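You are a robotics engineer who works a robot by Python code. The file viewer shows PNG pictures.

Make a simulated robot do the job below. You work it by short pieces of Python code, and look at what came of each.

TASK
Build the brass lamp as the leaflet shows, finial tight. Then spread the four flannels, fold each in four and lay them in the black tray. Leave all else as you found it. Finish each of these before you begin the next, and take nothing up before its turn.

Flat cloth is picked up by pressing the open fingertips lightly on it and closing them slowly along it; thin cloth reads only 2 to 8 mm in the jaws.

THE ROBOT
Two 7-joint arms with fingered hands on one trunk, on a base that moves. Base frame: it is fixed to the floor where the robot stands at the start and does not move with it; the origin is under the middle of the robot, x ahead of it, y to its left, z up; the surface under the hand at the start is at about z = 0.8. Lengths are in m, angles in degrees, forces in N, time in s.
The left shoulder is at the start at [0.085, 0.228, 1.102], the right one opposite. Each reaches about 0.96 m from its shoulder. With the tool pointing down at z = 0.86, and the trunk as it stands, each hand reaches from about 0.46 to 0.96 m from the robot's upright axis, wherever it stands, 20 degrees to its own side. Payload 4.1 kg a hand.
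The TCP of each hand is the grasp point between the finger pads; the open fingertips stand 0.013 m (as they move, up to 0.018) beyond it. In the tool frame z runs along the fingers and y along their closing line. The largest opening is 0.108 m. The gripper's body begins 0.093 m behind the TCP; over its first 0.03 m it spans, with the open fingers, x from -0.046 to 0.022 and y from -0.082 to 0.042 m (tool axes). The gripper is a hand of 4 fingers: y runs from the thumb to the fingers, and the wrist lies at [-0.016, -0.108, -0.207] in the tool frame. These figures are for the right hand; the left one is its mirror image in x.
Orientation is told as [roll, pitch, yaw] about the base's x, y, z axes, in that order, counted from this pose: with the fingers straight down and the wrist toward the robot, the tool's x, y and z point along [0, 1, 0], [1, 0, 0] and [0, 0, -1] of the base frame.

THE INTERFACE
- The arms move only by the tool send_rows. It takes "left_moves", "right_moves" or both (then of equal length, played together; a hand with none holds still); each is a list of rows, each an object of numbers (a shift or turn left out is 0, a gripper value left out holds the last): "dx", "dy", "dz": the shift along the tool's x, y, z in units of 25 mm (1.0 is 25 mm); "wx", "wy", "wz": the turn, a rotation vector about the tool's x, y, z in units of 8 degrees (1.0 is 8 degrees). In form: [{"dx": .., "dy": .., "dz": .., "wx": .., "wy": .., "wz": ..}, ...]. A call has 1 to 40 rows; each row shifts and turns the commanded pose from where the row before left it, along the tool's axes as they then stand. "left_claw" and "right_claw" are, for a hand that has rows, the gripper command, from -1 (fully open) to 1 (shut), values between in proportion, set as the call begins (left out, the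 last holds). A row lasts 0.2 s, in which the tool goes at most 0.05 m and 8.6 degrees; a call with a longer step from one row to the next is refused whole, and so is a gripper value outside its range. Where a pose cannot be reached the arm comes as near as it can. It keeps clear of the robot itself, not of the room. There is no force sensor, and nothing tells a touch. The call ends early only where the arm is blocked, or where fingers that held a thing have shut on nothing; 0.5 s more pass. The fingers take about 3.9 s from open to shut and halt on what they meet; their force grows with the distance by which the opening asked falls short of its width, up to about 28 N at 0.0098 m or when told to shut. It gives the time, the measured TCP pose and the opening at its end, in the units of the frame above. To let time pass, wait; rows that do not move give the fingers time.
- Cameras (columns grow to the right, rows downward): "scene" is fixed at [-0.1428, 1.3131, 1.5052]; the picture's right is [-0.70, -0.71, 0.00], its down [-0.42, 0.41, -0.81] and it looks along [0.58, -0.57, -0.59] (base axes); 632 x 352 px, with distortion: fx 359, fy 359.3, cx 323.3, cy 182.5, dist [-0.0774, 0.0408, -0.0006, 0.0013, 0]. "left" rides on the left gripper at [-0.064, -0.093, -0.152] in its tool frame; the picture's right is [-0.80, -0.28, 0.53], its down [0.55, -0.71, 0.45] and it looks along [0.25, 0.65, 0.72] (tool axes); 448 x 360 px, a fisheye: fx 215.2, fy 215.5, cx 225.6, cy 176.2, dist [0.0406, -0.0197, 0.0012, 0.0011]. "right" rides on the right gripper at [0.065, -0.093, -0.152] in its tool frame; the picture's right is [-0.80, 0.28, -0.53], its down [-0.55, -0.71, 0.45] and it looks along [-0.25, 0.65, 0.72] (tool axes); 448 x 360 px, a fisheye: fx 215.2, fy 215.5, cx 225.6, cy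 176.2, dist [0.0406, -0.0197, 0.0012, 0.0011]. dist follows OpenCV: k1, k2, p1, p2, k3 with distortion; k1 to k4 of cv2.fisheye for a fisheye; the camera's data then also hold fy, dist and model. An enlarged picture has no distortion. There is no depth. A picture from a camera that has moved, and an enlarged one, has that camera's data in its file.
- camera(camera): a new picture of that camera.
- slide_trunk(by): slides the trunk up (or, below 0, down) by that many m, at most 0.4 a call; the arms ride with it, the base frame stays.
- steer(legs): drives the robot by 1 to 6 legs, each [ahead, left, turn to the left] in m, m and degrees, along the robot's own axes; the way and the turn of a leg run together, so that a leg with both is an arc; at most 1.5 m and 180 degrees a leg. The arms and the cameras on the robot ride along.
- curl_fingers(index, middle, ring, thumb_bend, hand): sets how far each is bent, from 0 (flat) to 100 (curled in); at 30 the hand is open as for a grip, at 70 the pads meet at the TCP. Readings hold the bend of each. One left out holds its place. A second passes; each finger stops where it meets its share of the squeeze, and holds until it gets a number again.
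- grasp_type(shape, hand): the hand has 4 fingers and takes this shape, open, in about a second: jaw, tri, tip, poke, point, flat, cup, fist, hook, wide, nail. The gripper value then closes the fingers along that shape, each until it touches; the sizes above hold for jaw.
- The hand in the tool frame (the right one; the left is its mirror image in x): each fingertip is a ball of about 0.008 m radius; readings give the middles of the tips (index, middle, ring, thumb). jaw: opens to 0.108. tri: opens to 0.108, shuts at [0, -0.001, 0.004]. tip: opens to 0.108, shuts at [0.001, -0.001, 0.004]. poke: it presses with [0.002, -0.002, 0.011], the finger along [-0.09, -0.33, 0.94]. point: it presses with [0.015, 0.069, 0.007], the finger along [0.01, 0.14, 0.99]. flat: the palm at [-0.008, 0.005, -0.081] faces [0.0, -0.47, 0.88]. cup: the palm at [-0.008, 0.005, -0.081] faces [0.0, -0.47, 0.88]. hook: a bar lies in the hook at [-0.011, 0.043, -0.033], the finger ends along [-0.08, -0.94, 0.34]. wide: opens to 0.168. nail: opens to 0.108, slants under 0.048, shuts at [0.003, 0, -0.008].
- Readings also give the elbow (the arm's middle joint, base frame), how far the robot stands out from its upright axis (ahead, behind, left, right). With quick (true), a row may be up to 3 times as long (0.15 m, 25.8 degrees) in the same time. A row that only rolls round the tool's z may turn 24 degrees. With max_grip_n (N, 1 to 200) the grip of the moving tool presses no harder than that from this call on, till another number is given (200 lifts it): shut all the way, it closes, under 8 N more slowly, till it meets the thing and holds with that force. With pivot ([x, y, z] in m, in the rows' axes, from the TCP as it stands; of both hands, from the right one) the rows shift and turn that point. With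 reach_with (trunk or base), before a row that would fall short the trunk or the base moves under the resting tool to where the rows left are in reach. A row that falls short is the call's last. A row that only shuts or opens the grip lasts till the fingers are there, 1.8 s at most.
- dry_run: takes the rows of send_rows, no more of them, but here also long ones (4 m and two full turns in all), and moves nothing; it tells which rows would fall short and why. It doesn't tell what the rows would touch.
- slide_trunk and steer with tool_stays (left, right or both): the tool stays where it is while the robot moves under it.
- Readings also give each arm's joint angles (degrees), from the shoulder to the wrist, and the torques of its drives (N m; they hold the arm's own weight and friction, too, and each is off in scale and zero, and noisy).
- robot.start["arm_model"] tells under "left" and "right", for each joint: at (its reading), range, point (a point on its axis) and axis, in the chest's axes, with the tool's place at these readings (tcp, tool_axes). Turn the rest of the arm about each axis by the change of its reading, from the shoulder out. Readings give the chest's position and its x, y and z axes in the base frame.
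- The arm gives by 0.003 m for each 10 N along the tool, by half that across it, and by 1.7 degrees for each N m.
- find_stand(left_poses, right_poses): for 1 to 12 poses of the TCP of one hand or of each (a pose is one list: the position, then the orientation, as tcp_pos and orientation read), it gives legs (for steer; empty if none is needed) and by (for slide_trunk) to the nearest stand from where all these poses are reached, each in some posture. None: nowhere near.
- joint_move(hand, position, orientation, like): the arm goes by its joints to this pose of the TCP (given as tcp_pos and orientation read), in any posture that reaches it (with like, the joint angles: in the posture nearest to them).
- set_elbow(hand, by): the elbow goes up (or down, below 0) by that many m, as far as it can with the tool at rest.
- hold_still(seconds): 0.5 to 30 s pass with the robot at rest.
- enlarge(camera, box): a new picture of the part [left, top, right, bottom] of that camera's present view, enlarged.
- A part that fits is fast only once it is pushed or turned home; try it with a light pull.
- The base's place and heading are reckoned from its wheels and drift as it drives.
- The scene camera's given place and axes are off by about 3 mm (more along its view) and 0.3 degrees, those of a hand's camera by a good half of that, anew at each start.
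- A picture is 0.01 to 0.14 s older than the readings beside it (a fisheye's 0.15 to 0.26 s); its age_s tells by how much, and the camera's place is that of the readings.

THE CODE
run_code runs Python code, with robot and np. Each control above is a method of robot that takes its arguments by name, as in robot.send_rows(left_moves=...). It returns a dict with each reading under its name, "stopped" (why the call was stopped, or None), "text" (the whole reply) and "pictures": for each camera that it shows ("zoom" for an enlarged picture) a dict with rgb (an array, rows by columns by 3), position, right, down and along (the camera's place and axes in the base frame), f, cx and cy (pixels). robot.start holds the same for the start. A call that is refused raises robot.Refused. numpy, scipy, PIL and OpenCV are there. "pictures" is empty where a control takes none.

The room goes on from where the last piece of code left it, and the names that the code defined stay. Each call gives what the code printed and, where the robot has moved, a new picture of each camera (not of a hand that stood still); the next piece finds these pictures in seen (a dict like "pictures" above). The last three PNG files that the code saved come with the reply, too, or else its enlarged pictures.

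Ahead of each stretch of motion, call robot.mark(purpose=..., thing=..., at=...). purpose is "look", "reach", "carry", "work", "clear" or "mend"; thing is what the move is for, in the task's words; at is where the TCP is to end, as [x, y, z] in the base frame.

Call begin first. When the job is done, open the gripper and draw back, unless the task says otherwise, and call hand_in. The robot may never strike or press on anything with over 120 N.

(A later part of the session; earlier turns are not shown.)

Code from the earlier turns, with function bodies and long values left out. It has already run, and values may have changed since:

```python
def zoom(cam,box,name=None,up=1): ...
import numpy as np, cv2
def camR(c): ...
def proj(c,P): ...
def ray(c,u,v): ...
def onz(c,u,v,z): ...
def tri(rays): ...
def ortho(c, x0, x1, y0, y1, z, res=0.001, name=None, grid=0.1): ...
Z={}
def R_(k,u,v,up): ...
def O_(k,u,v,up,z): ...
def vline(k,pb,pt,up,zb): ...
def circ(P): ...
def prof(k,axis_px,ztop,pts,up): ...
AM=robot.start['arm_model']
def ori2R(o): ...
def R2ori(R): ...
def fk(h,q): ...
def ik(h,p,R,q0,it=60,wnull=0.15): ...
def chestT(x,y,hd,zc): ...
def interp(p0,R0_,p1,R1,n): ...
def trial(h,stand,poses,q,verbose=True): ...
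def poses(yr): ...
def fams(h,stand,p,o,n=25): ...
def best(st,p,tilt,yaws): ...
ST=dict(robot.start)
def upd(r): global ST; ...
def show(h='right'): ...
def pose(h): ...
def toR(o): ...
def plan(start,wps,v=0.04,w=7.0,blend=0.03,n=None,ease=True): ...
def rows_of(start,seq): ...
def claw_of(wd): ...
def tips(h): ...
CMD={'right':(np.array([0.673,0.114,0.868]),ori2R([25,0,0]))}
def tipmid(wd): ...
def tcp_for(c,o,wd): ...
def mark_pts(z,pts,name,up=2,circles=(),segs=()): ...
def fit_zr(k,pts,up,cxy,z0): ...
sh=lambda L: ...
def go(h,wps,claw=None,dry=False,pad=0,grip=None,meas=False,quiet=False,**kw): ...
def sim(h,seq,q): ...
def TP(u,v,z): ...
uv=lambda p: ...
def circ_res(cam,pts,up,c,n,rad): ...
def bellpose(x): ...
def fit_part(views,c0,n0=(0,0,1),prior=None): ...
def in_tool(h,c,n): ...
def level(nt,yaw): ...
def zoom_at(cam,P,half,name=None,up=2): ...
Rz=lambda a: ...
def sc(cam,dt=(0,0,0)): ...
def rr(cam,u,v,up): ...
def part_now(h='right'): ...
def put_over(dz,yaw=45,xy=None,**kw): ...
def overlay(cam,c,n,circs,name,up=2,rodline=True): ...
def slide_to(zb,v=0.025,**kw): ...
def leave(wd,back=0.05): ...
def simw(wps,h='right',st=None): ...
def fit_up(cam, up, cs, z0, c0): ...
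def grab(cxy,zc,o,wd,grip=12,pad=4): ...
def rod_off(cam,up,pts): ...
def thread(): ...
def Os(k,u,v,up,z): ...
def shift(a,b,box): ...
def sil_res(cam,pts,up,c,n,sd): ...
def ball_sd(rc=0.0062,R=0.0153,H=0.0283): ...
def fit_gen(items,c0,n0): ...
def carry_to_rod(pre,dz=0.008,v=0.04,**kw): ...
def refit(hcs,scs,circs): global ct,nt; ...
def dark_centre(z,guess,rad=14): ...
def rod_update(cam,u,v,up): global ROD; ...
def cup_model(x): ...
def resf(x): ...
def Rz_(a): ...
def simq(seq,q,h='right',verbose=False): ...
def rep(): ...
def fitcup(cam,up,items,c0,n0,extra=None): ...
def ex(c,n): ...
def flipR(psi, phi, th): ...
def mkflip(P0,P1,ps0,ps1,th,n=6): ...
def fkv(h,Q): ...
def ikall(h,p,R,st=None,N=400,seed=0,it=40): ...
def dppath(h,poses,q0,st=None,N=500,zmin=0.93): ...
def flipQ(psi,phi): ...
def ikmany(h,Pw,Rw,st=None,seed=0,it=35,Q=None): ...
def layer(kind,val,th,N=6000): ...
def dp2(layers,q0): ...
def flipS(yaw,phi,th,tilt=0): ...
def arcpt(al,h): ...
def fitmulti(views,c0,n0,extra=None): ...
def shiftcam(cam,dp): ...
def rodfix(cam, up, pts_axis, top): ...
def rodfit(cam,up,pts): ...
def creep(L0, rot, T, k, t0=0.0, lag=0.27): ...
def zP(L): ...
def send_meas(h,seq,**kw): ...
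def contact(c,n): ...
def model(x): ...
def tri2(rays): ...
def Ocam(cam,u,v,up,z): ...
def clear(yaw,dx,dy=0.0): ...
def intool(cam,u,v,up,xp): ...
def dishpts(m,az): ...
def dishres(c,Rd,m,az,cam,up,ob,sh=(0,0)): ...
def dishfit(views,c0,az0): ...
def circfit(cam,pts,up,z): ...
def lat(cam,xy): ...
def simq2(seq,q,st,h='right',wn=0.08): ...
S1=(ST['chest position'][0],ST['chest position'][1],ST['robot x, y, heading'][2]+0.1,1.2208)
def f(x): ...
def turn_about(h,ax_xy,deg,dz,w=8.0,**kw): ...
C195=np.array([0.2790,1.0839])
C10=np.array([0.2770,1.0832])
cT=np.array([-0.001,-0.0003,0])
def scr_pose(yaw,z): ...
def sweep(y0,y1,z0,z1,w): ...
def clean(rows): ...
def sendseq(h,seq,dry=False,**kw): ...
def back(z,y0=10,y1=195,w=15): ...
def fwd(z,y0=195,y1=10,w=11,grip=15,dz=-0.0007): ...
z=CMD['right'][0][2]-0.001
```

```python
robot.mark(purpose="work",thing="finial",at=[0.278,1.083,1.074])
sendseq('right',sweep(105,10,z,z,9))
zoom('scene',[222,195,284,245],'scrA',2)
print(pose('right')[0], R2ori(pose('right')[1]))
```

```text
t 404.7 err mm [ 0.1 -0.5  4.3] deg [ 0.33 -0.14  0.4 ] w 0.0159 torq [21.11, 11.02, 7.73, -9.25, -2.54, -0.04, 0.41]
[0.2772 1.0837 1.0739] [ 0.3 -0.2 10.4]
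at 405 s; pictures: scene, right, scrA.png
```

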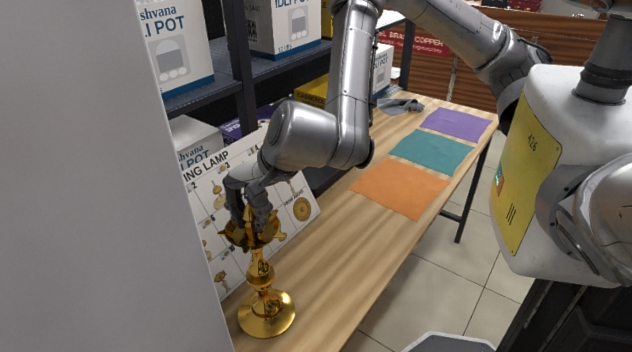

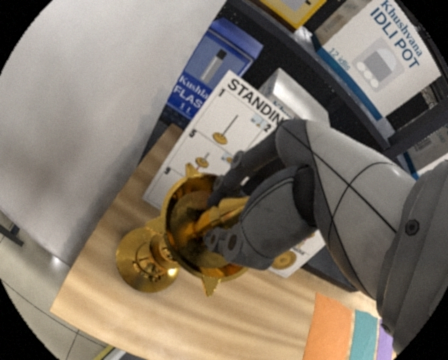

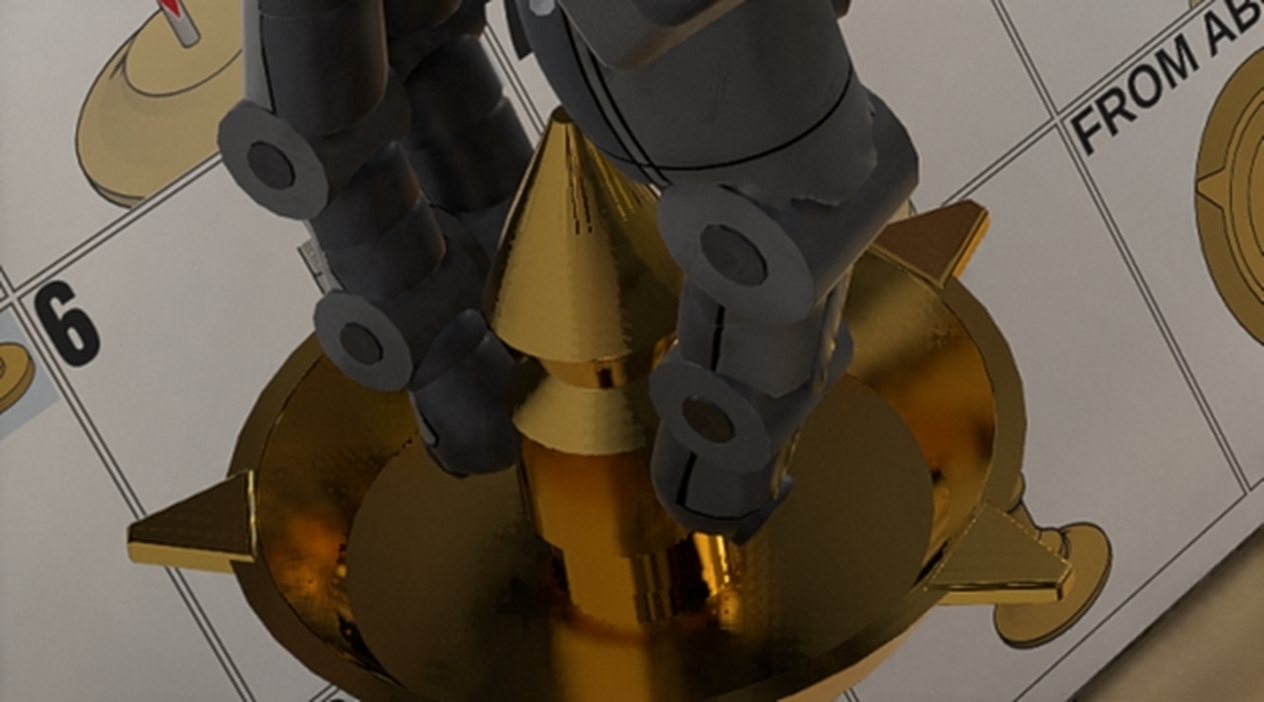

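```python
robot.mark(purpose="work",thing="finial",at=[0.278,1.083,1.074])
z=CMD['right'][0][2]-0.0003
back(z,10,130)
fwd(z,130,100,grip=28,dz=0,w=8)
zoom('scene',[222,195,284,245],'scrA',2)
print(pose('right')[0], R2ori(pose('right')[1]))
```

```text
t 409.0 err mm [-0.2  0.2  5.4] deg [ 0.28 -0.02 -0.  ] w 0.0373 torq [21.85, 6.16, 10.47, -4.58, -0.67, 0.73, -0.01]
t 412.7 err mm [1.  0.6 4.5] deg [0.08 0.12 0.4 ] w 0.0163 torq [20.21, 7.97, 8.13, -6.28, -0.71, 0.54, 0.09]
[0.278  1.0843 1.0738] [  0.1  -0.1 100.4]
at 413 s; pictures: scene, right, scrA.png
```

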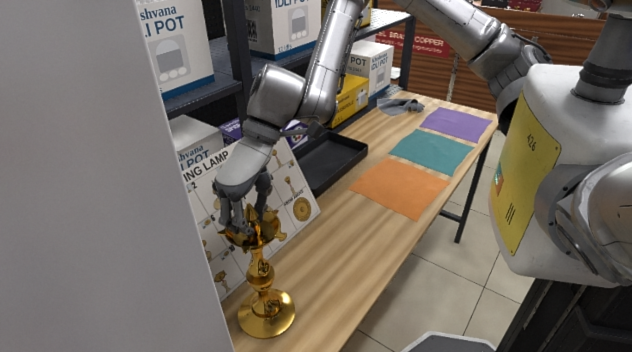

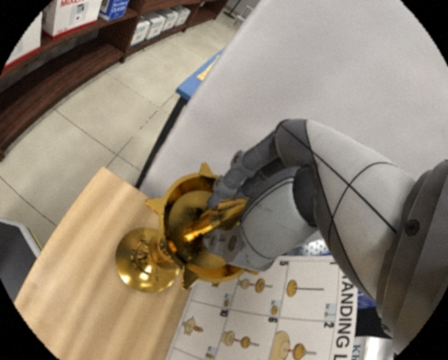

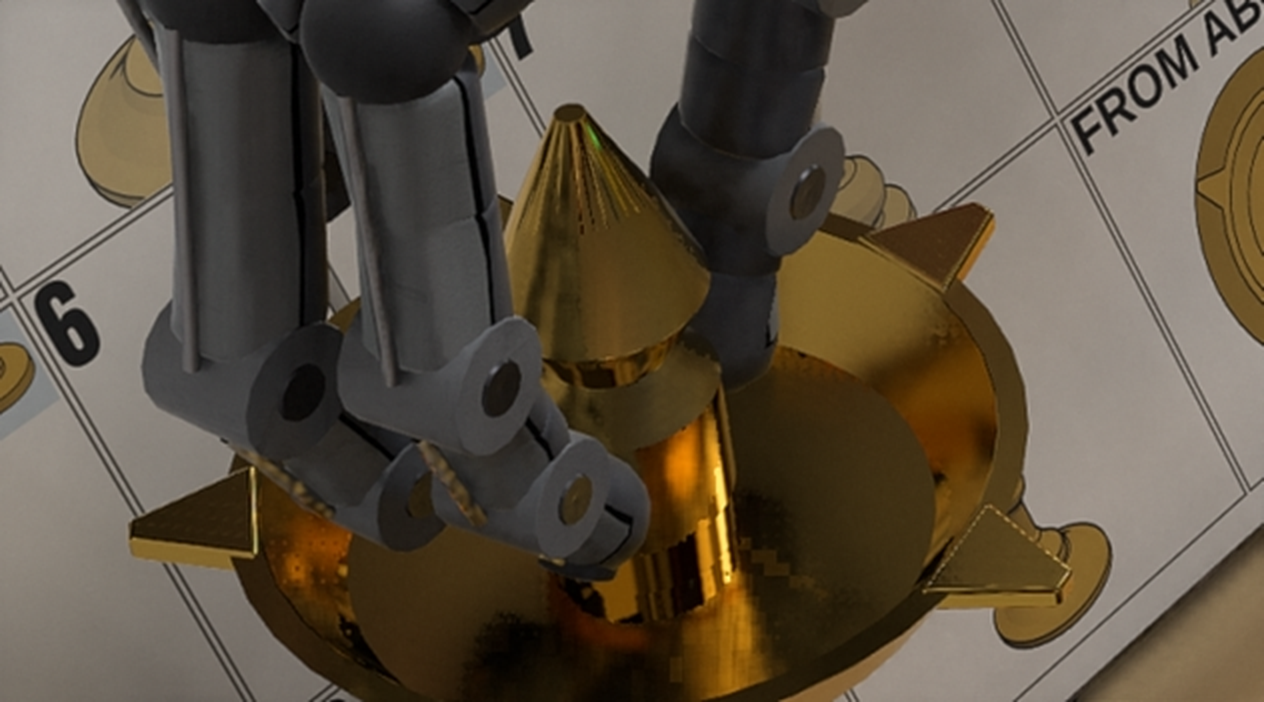

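```python
robot.mark(purpose="work",thing="finial",at=[0.278,1.083,1.074])
A0=Z['scrA']['rgb'].copy() if isinstance(Z['scrA'],dict) else None
sendseq('right',sweep(100,10,z,z,9))
zoom('scene',[222,195,284,245],'scrB',2)
print(pose('right')[0], R2ori(pose('right')[1]))
```

```text
Traceback (most recent call last):
  File "code171", line 3, in <module>
    A0=Z['scrA']['rgb'].copy() if isinstance(Z['scrA'],dict) else None
                                             ~^^^^^^^^
KeyError: 'scrA'
at 413 s; pictures: none, as the robot has not moved
```

```python
robot.mark(purpose="work",thing="finial",at=[0.278,1.083,1.074])
sendseq('right',sweep(100,10,z,z,9))
zoom('scene',[222,195,284,245],'scrB',2)
print(pose('right')[0], R2ori(pose('right')[1]))
```

```text
t 415.4 err mm [-0.2 -0.   4.2] deg [ 0.25 -0.26  0.5 ] w 0.0159 torq [19.73, 10.55, 6.58, -7.6, -1.39, -0.42, 0.38]
[0.2769 1.0842 1.0735] [ 0.2 -0.3 10.5]
at 415 s; pictures: scene, right, scrB.png
```

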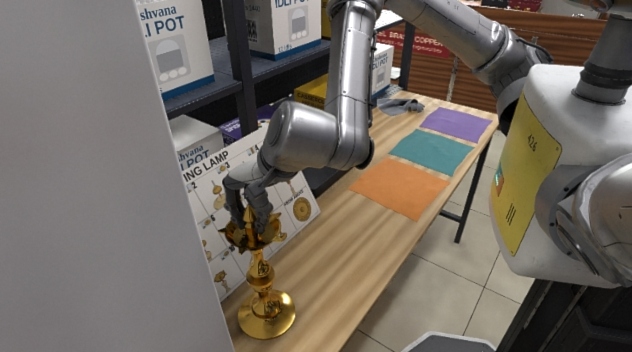

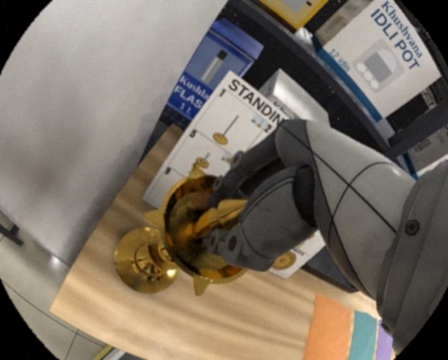

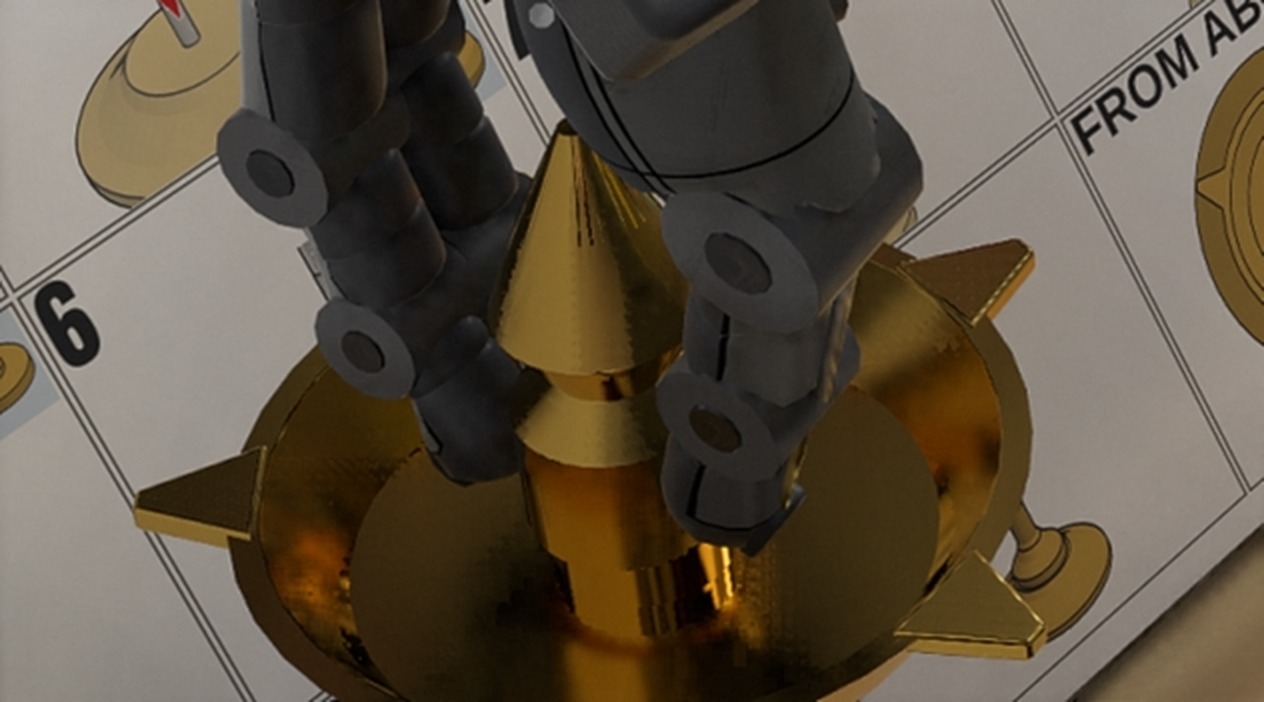

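```python
def grab(box):
    r=robot.enlarge(camera='scene',box=box); return r['pictures']['zoom']
G={}
G['top415']=grab([222,195,284,245])
G['base415']=grab([225,280,310,345])
from PIL import Image
Image.fromarray(G['base415']['rgb']).resize((1264,int(G['base415']['rgb'].shape[0]*2)),Image.LANCZOS).save('b.png')
print(G['base415']['rgb'].shape)
import os; print([f for f in os.listdir('.') if f.endswith('png')][-60:])
```

```text
(351, 632, 3)
['a.png', 'c.png', 'scrB.png', 'scrA.png', 'b.png']
at 415 s; pictures: b.png
```

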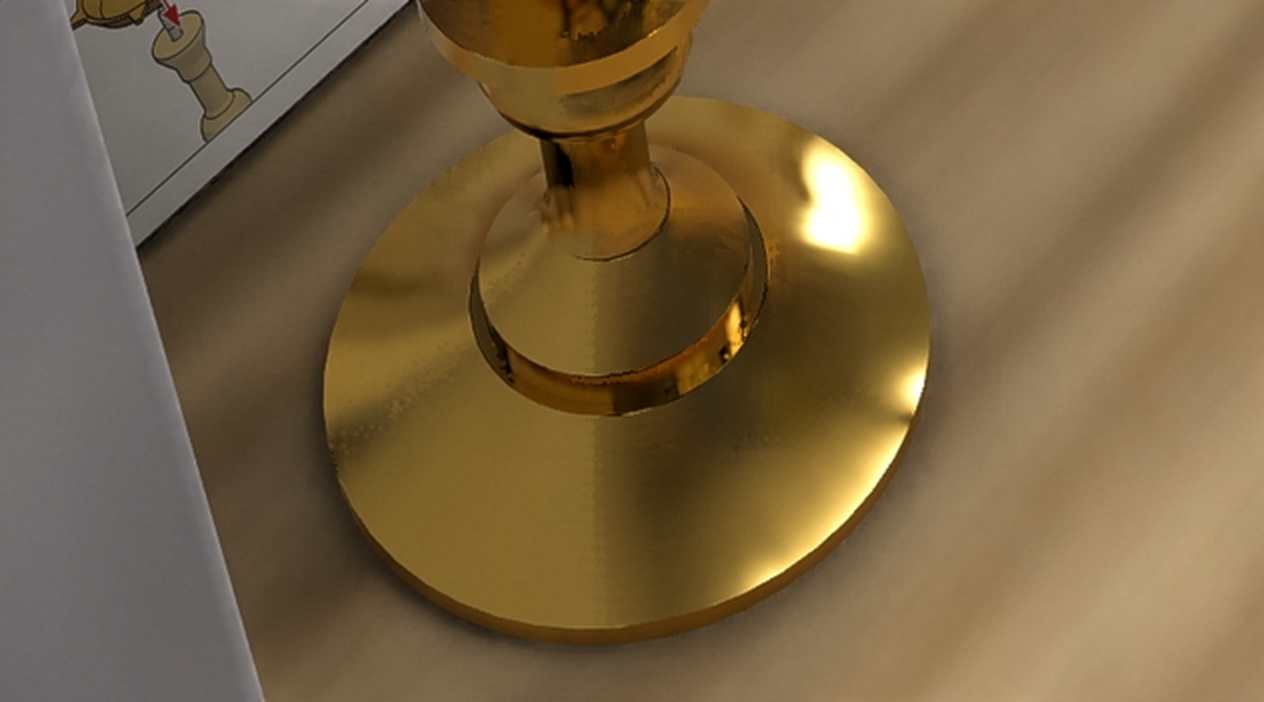

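```python
robot.mark(purpose="work",thing="finial",at=[0.278,1.083,1.074])
z=CMD['right'][0][2]
back(z,10,130)
G['topOpen']=grab([222,195,284,245]); G['baseOpen']=grab([225,280,310,345])
fwd(z,130,100,grip=28,dz=0,w=8)
G['top100']=grab([222,195,284,245]); G['base100']=grab([225,280,310,345])
ims=[np.array(Image.open('scrA.png').convert('RGB').resize((632,351),Image.LANCZOS)),G['top100']['rgb'],G['top415']['rgb'],G['topOpen']['rgb']]
Image.fromarray(np.vstack([np.hstack(ims[:2]),np.hstack(ims[2:])])).save('a.png')
zoom('scene',[222,195,284,245],'scrC',2)
```

```text
t 419.8 err mm [-0.   0.7  5.4] deg [ 0.14 -0.01  0.1 ] w 0.0393 torq [21.79, 6.37, 9.82, -4.56, -0.77, 0.8, 0.07]
t 423.5 err mm [ 2.8 -0.3  4.4] deg [0.06 0.21 0.6 ] w 0.0148 torq [20.46, 5.36, 9.22, -4.32, -0.38, 1.45, 0.38]
at 423 s; pictures: scene, right, a.png, scrC.png
```

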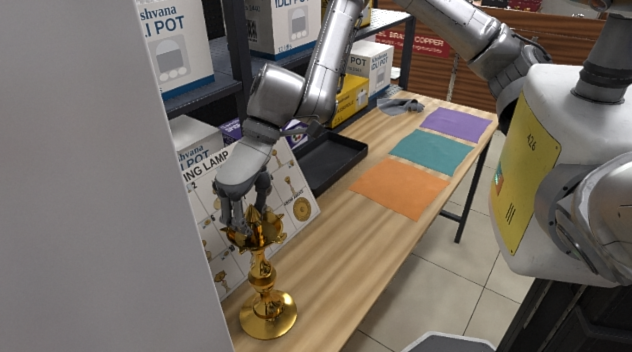

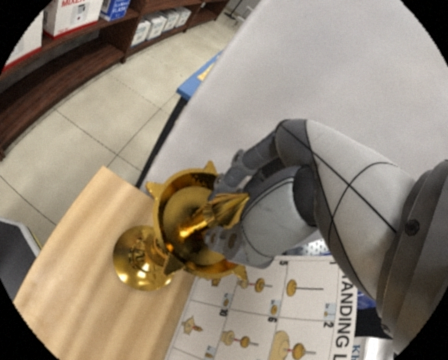

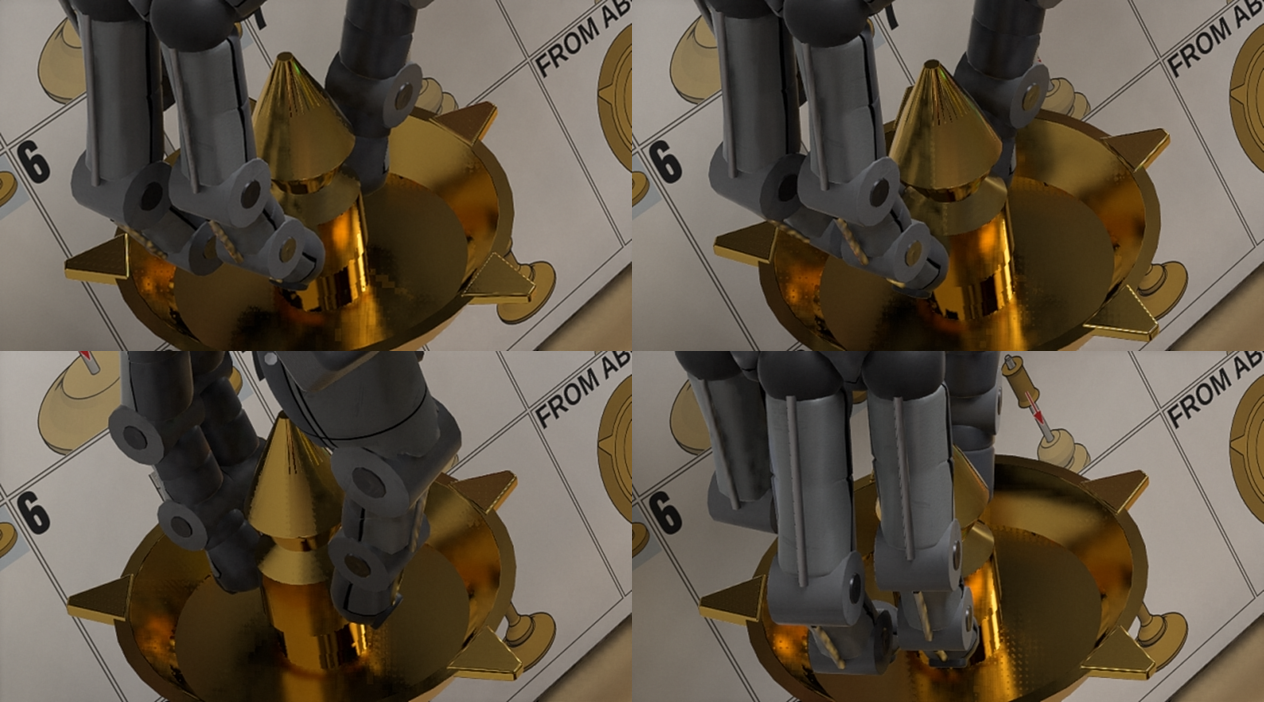

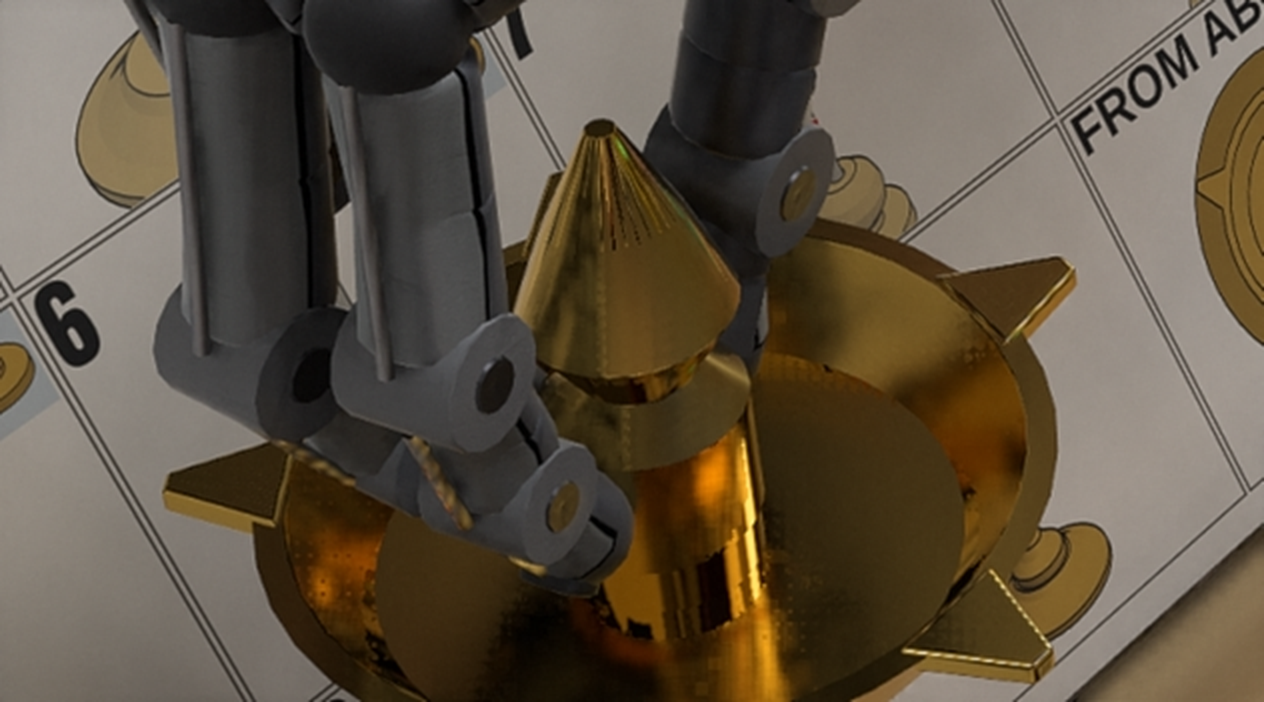

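```python
import cv2
A=np.array(Image.open('scrA.png').convert('RGB')).astype(np.float32); C=np.array(Image.open('scrC.png').convert('RGB')).astype(np.float32); B=np.array(Image.open('scrB.png').convert('RGB')).astype(np.float32)
def reg(I,J,box,rng=45,mask=None):
    x0,y0,x1,y1=box
    f=lambda X:(X[...,0]-X[...,2])/(X.sum(-1)+30)*300
    T=f(I)[y0:y1,x0:x1]; ya=max(0,y0-rng); xa=max(0,x0-rng); S=f(J)[ya:y1+rng,xa:x1+rng]
    m=cv2.matchTemplate(S,T,cv2.TM_CCOEFF_NORMED); j,i=np.unravel_index(m.argmax(),m.shape)
    sx=0.5*(m[j,i-1]-m[j,i+1])/(m[j,i-1]-2*m[j,i]+m[j,i+1]); sy=0.5*(m[j-1,i]-m[j+1,i])/(m[j-1,i]-2*m[j,i]+m[j+1,i])
    return np.round([i+sx+xa-x0,j+sy+ya-y0,m.max()],2)
print('apex',reg(A,C,(535,90,620,170)))
b0=cv2.resize(G['base415']['rgb'],None,fx=2,fy=2,interpolation=cv2.INTER_CUBIC).astype(np.float32); b1=cv2.resize(G['base100']['rgb'],None,fx=2,fy=2,interpolation=cv2.INTER_CUBIC).astype(np.float32)
print('base',reg(b0,b1,(460,130,780,430)),reg(b0,b1,(310,400,700,660),30))
# side by side crops, shifted by apex shift
a=A[60:680,480:1060]; c=C[76:696,509:1089]
Image.fromarray(np.hstack([a,c]).astype(np.uint8)).save('a.png')
ov=np.dstack([a.sum(-1),c.sum(-1),c.sum(-1)])/3*2.2
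Image.fromarray(np.clip(ov,0,255).astype(np.uint8)).resize((1160,1240),Image.LANCZOS).save('b.png')
Image.fromarray(b1.astype(np.uint8)).save('c.png')
```

```text
apex [29.81 14.44  0.95]
base [15.89  2.52  0.95] [16.02  2.69  0.99]
at 423 s; pictures: a.png, b.png, c.png
```

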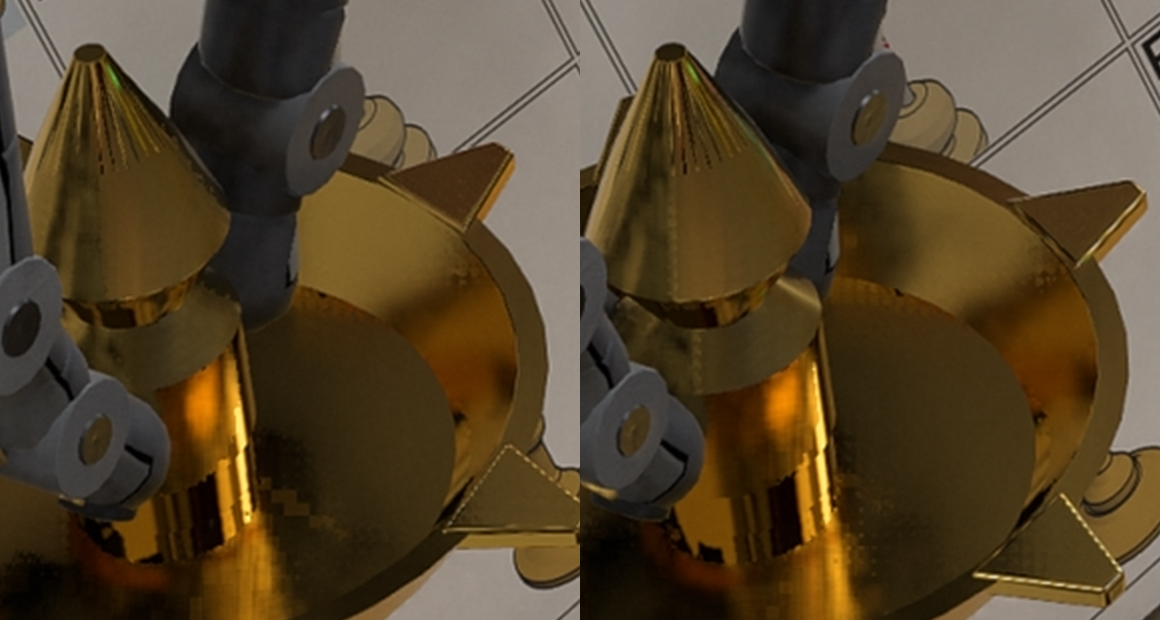

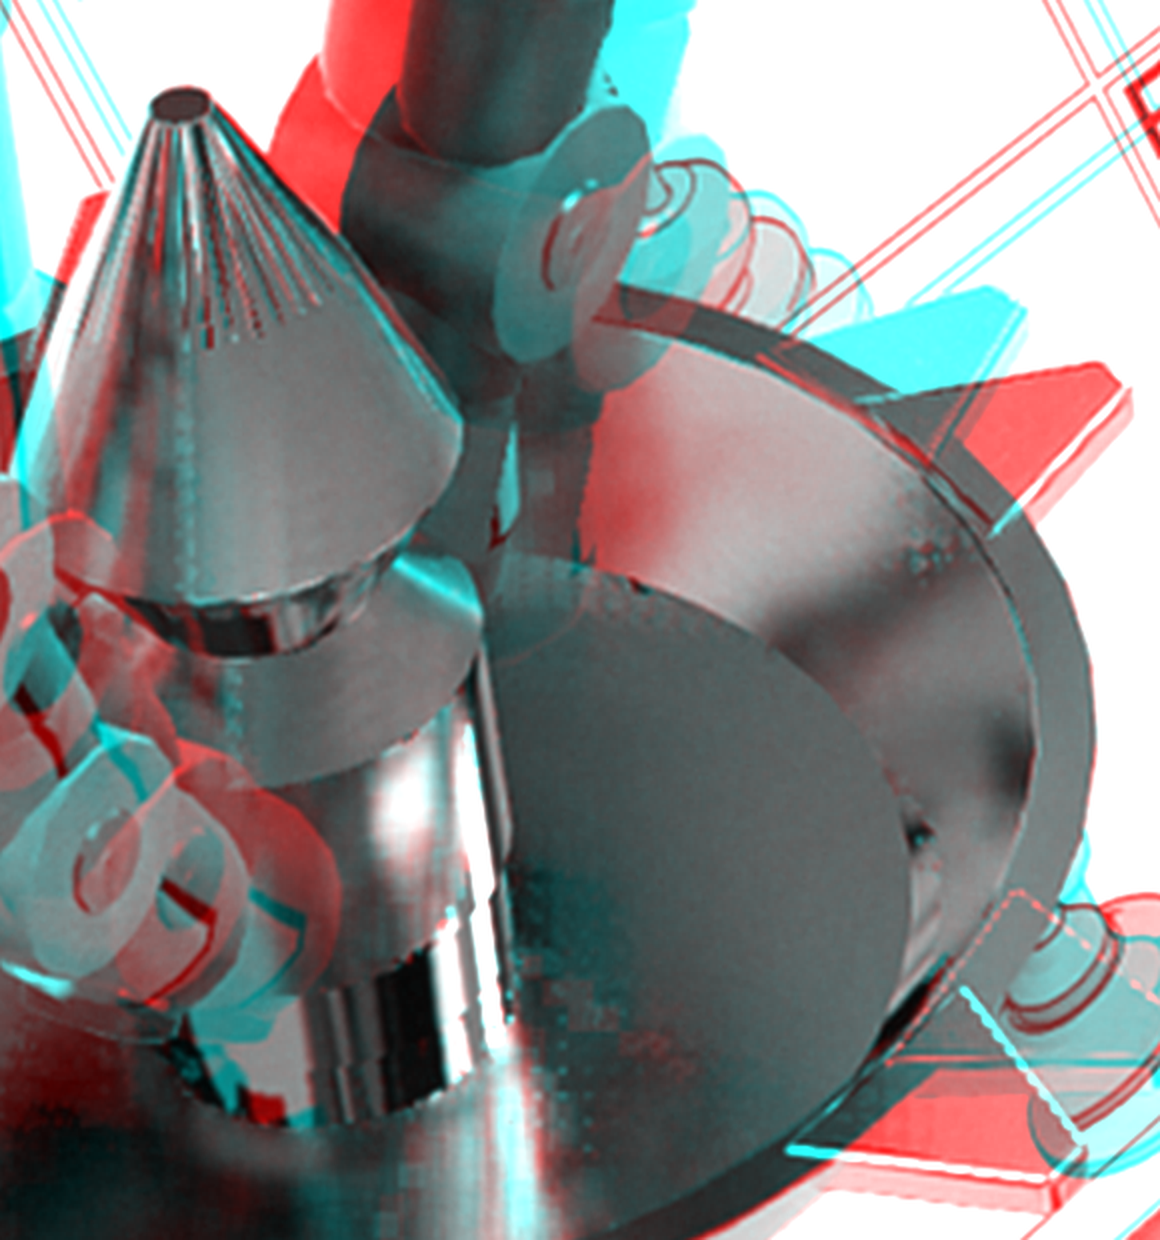

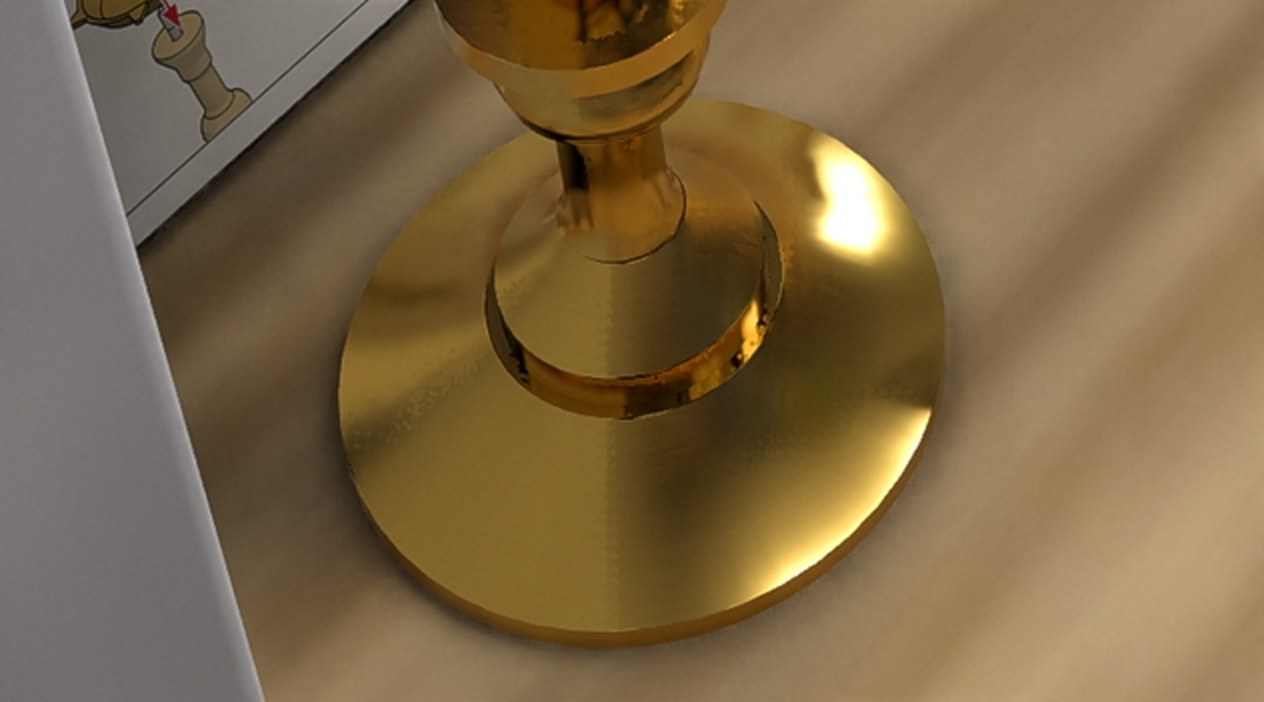

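```python
print(C10,C195,cT)
cam=sc(G['top100'])
pa=onz(cam,570/2,112/2,1.1235); pc=onz(cam,599.5/2,127/2,1.1235); print(pa,pc,pc-pa)
print(ST['left_joint angles'] if 'left_joint angles' in ST else [k for k in ST if 'left' in k])
```

```text
[0.277  1.0832] [0.279  1.0839] [-0.001  -0.0003  0.    ]
[0.2761 1.0821 1.1235] [0.2712 1.081  1.1235] [-0.005 -0.001  0.   ]
[136.2, 75.3, 93.7, 102.2, -104.7, -83.9, -147.4]
at 423 s; pictures: none, as the robot has not moved
```

```python
AX=np.array([0.273,1.0825])
cb=sc(G['base100'])
def circ(c,r,z,n=120):
    t=np.linspace(0,2*np.pi,n); return np.c_[c[0]+r*np.cos(t),c[1]+r*np.sin(t),np.full(n,z)]
im=b1.astype(np.uint8).copy()
# rim top edge fit
pts=[(340,410),(400,555),(500,615),(600,632),(750,595),(880,500),(945,340),(880,170),(760,108),(420,205)]
from scipy.optimize import least_squares
def fitc(pts,zz):
    P=np.array([onz(cb,u/2,v/2,zz)[:2] for u,v in pts]); r=least_squares(lambda x:np.linalg.norm(P-x[:2],axis=1)-x[2],[0.27,1.08,0.05]); return r.x,np.abs(r.fun).max()
print('rim',fitc(pts,0.805))
bell=[(487,310),(520,382),(570,410),(625,418),(700,400),(760,350),(783,280)]
for zz in (0.812,0.816,0.82,0.824): print(zz,fitc(bell,zz))
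psi=20
d=np.array([np.cos(np.radians(psi)),np.sin(np.radians(psi))])
RL=ori2R([0,-35,psi]); tipL=np.array([-0.002,-0.002,0.011])
pT=np.r_[AX-0.049*d,0.812]-RL@tipL
wpsL=[((-0.12,1.12,0.98),[0,-15,28]),(pT+np.r_[-0.05*d,0.06],RL),(pT+[0,0,0.012],RL)]
seq=plan(CMD['left'],wpsL,v=0.045,blend=0.05)
out=simq2(seq,np.array(ST['left_joint angles'],float),S1,h='left')
for (p_,R_),o in list(zip(seq,out))[::2]+[(seq[-1],out[-1])]: print(np.round(p_,3),np.round(o[0]),round(o[1],4),round(o[2]),np.round(o[3],2),np.round(o[4],2))
go('left',wpsL,dry=True,v=0.045,blend=0.05)
```

```text
rim (array([0.2724, 1.0794, 0.065 ]), np.float64(0.0007292523122680167))
0.812 (array([0.281 , 1.0741, 0.0319]), np.float64(0.00035875464681713737))
0.816 (array([0.2784, 1.0755, 0.0317]), np.float64(0.00035671021123023783))
0.82 (array([0.2759, 1.0768, 0.0316]), np.float64(0.00035466564656430263))
0.824 (array([0.2734, 1.0782, 0.0314]), np.float64(0.00035262096354367334))
[-0.389  1.23   1.06 ] [ 136.   74.   96.  106. -104.  -82. -149.] 0.0 23 [-0.24  1.19  1.48] [-0.49  1.18  1.27]
[-0.31   1.198  1.037] [ 139.   72.  101.  119. -100.  -77. -160.] 0.0 12 [-0.23  1.18  1.5 ] [-0.43  1.14  1.23]
[-0.231  1.165  1.013] [ 141.   72.  108.  131.  -94.  -72. -171.] 0.0097 1 [-0.23  1.18  1.5 ] [-0.36  1.11  1.2 ]
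[-0.151  1.133  0.989] [ 129.   73.  124.  141.  -83.  -77. -171.] 0.0906 1 [-0.21  1.21  1.46] [-0.29  1.08  1.17]
[-0.07   1.108  0.963] [  91.   40.  142.  143.  -64. -114. -171.] 0.0535 1 [0.01 1.23 1.27] [-0.24  1.08  1.11]
[0.013 1.088 0.936] [  93.   26.  146.  143.  -45. -114. -171.] 0.0955 1 [0.09 1.17 1.26] [-0.18  1.08  1.08]
[0.095 1.068 0.909] [  95.  -11.  146.  143.   -5. -114. -135.] 0.0907 1 [0.2  0.96 1.2 ] [-0.07  1.06  1.03]
[0.174 1.055 0.876] [  99.  -22.  146.  143.   14. -112. -122.] 0.132 1 [0.21 0.89 1.2 ] [-0.03  1.06  1.02]
[0.222 1.066 0.834] [  97.  -22.  146.  134.   16. -102. -124.] 0.1593 1 [0.21 0.89 1.19] [0.01 1.08 0.99]
[0.222 1.066 0.834] [  97.  -22.  146.  134.   16. -102. -124.] 0.1593 1 [0.21 0.89 1.19] [0.01 1.08 0.99]
17 rows: left hand would fall short: row 6, 7, 8, 9, 10, 11, 12, 13, 14, 15, 16, 17 (row 6: joint 1, 7 at its end (1 is at the shoulder); short by 0.027 m and 2.0 degrees; another posture of the arm reaches the last pose; with reach_with the robot looks for a place from which the rows are in reach)
left fingertips at the last pose, as now bent (base frame): [[0.274, 1.075, 0.866], [0.267, 1.092, 0.866], [0.26, 1.109, 0.87], [0.173, 1.055, 0.798]]
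at 423 s; pictures: scene
```

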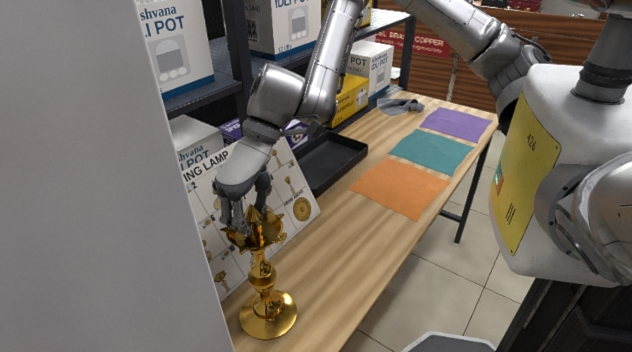

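```python
print(np.round(AM['left']['range']).tolist()); print(np.round(AM['right']['range']).tolist()); print(ST['right_joint angles'])
AX=np.array([0.2725,1.081])
def summ(h,p,R,st=None,N=300):
    Q,P,mg=ikall(h,p,R,st,N)
    if len(Q)==0: print('  none'); return
    keys={}
    for q,PP,m in zip(Q,P,mg):
        k=(q[1]>0 if False else 0,q[3]>0,q[5]>0,int(q[2]//90))
        if k not in keys or m>keys[k][2]: keys[k]=(q,PP,m)
    for k,(q,PP,m) in keys.items(): print('  ',np.round(q).astype(int),'m',round(m),'elb',np.round(PP[3],2),'wr',np.round(PP[5],2))
for psi,pit in [(20,-35),(0,-35),(-15,-35),(35,-35)]:
    d=np.array([np.cos(np.radians(psi)),np.sin(np.radians(psi))]); RL=ori2R([0,pit,psi]); pT=np.r_[AX-0.049*d,0.812]-RL@tipL
    print(psi,pit); summ('left',pT,RL)
```

```text
[[-66.0, 170.0], [-23.0, 147.0], [-147.0, 147.0], [2.0, 144.0], [-164.0, 164.0], [-115.0, 115.0], [-172.0, 172.0]]
[[-66.0, 170.0], [-23.0, 147.0], [-147.0, 147.0], [2.0, 144.0], [-164.0, 164.0], [-115.0, 115.0], [-172.0, 172.0]]
[122.5, 33.6, -115.4, 111.2, 83.4, -16.2, 46.6]
20 -35
   [ -15    7   -3  120 -152   36  159] m 12 elb [-0.28  0.88  0.85] wr [0.02 1.01 0.93]
   [ 33  56 -90 119 -46 -63 110] m 25 elb [-0.21  1.23  1.04] wr [0.02 1.01 0.93]
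   [  64   52 -109  132  153   82  -65] m 11 elb [-0.07  1.25  1.15] wr [0.02 1.01 0.93]
   [ 13  49 -65 119 -45 -51  91] m 25 elb [-0.28  1.16  0.96] wr [0.02 1.01 0.93]
   [ -16   -2    2  119 -145   39  143] m 19 elb [-0.25  0.83  0.84] wr [0.02 1.01 0.93]
0 -35
   [  -8   16    0  109 -115   43  129] m 35 elb [-0.28  0.96  0.85] wr [0.01 1.1  0.93]
   [  48   66 -102  110  -67  -40  137] m 34 elb [-0.2   1.26  1.13] wr [0.01 1.1  0.93]
   [ -9  -7   4 127  42 -64 -44] m 16 elb [-0.19  0.84  0.84] wr [0.01 1.1  0.93]
   [ 39  66 -90 110 -67 -34 132] m 34 elb [-0.23  1.25  1.1 ] wr [0.01 1.1  0.93]
   [  -9   11    4  109 -116   47  125] m 34 elb [-0.26  0.93  0.85] wr [0.01 1.1  0.93]
   [ 54  67 -96 128 141  45 -69] m 16 elb [-0.18  1.27  1.16] wr [0.01 1.1  0.93]
-15 -35
   [ -1  31 -11  99 -90  41 114] m 45 elb [-0.29  1.06  0.89] wr [0.03 1.17 0.93]
   [ 12  58 -52 112   0  -1  45] m 32 elb [-0.3   1.19  1.01] wr [0.03 1.17 0.93]
   [ -2  18   2  99 -99  56 113] m 41 elb [-0.25  1.    0.86] wr [0.03 1.17 0.93]
   [ -1   1  10 121  60 -75 -50] m 23 elb [-0.19  0.91  0.84] wr [0.03 1.17 0.93]
   [  76   62 -128  122  114   46  -38] m 19 elb [-0.1   1.27  1.23] wr [0.03 1.17 0.93]
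35 -35
   [ -22  -19    1  122 -163   32  145] m 1 elb [-0.2   0.72  0.87] wr [0.05 0.95 0.93]
   [  14   41  -50  132  151   74 -111] m 12 elb [-0.24  1.13  0.93] wr [0.05 0.95 0.93]
   [ 33  46 -90 120 -40 -85 106] m 24 elb [-0.17  1.19  0.99] wr [0.05 0.95 0.93]
   [ -9  15 -39 117 -48 -48  57] m 27 elb [-0.27  0.93  0.85] wr [0.05 0.95 0.93]
   [  61   43 -102  131  162  101  -68] m 2 elb [-0.03  1.23  1.1 ] wr [0.05 0.95 0.93]
at 423 s; pictures: none, as the robot has not moved
```

```python
robot.mark(purpose="work",thing="finial",at=[0.273,1.082,1.074])
old=CMD['right']
C10=C10+np.array([-0.0048,-0.0012]); C195=C195+np.array([-0.0048,-0.0012])
sendseq('right',[old]*3+sweep(100,125,z,z,13),right_claw=claw_of(0.037))
fwd(z,125,100,grip=200,dz=0,w=8)
bx=[238,200,268,238]
F=[grab(bx)]; T=[grab([222,195,284,245])]
sendseq('right',sweep(100,77,z,z,8)); F.append(grab(bx)); T.append(grab([222,195,284,245]))
Image.fromarray(np.hstack([t['rgb'] for t in T])).save('a.png')
print([f['rgb'].shape for f in F])
Image.fromarray(np.hstack([cv2.resize(f['rgb'][:,150:480],None,fx=2,fy=2,interpolation=cv2.INTER_CUBIC) for f in F])).save('b.png')
```

```text
t 426.2 err mm [-1.1  0.5  5.6] deg [0.16 0.12 0.2 ] w 0.0356 torq [21.35, 6.52, 9.98, -5.2, -0.8, 0.9, 0.02]
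t 429.7 err mm [1.8 0.1 4.9] deg [-0.12  0.08  0.4 ] w 0.0138 torq [20.05, 7.06, 8.66, -5.72, -0.57, 1.32, 0.44]
t 431.0 err mm [-1.3  0.2  4.8] deg [0.14 0.17 0.8 ] w 0.0137 torq [20.57, 8.67, 7.75, -8.4, -0.96, -0.38, 0.31]
[(351, 632, 3), (351, 632, 3)]
at 431 s; pictures: scene, right, a.png, b.png
```

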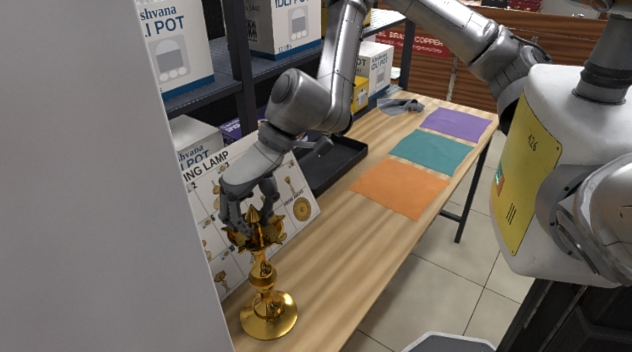

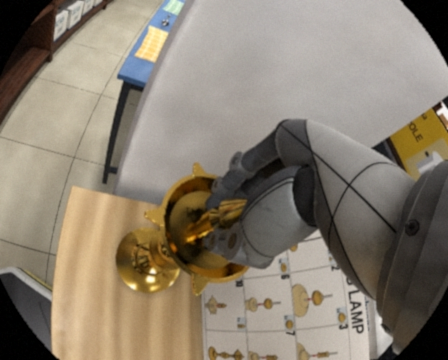

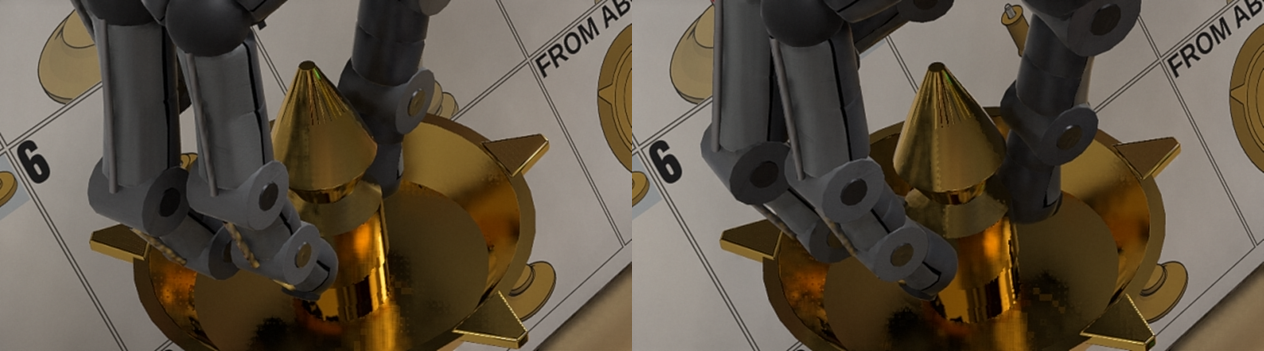

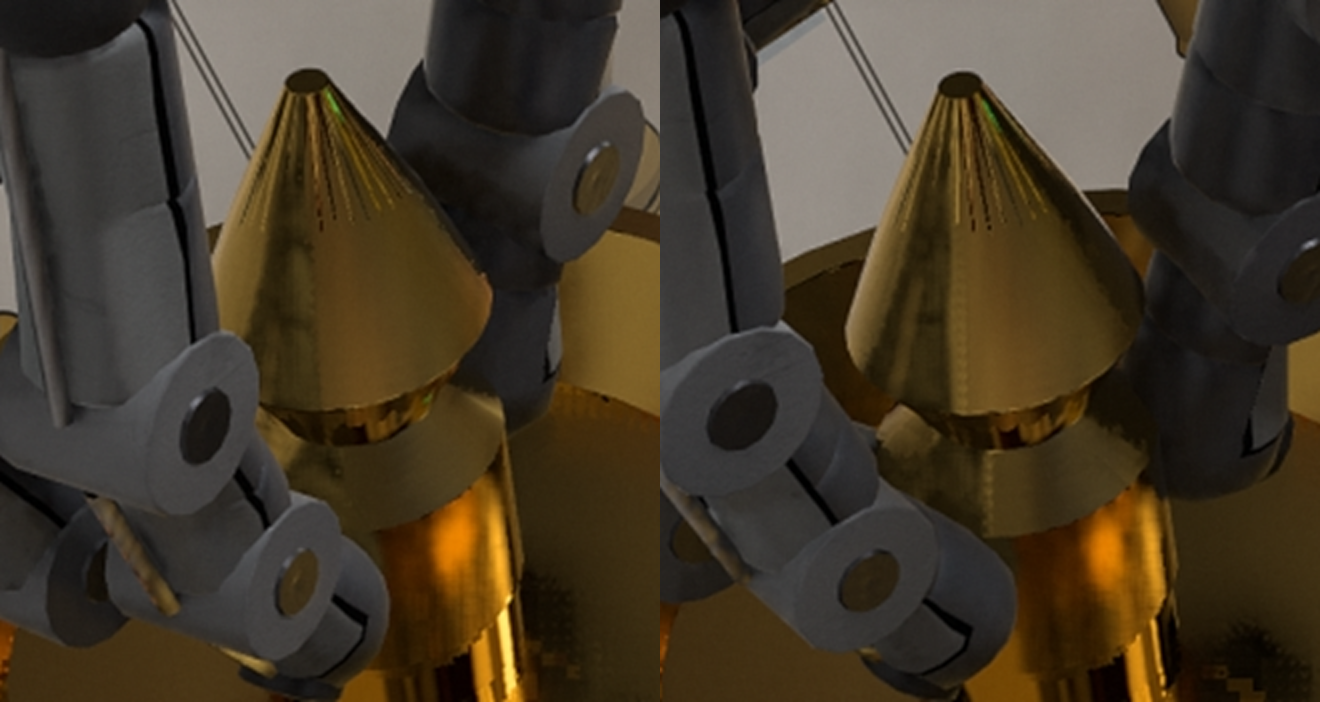

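```python
robot.mark(purpose="work",thing="finial",at=[0.273,1.082,1.074])
bx2=[246,203,260,217]
H=[grab(bx2)]
sendseq('right',sweep(77,58,z,z,8)); F.append(grab(bx)); T.append(grab([222,195,284,245])); H.append(grab(bx2))
sendseq('right',sweep(58,32,z,z,8)); F.append(grab(bx)); T.append(grab([222,195,284,245])); H.append(grab(bx2))
Image.fromarray(np.vstack([np.hstack([t['rgb'] for t in T[:2]]),np.hstack([t['rgb'] for t in T[2:]])])).save('a.png')
Image.fromarray(np.clip(np.hstack([cv2.resize(f['rgb'][20:150,250:380],None,fx=3,fy=3,interpolation=cv2.INTER_CUBIC) for f in F])*1.8,0,255).astype(np.uint8)).save('b.png')
```

```text
t 432.3 err mm [-1.1  2.3  4.9] deg [0.36 0.01 0.3 ] w 0.0134 torq [19.02, 9.1, 5.7, -4.66, -0.27, -1.16, -0.06]
t 433.8 err mm [1.8 2.3 5.3] deg [ 0.24 -0.2   0.3 ] w 0.0065 torq [17.85, 7.48, 7.58, -3.25, 0.08, -0.07, -0.12]
at 434 s; pictures: scene, right, a.png, b.png
```

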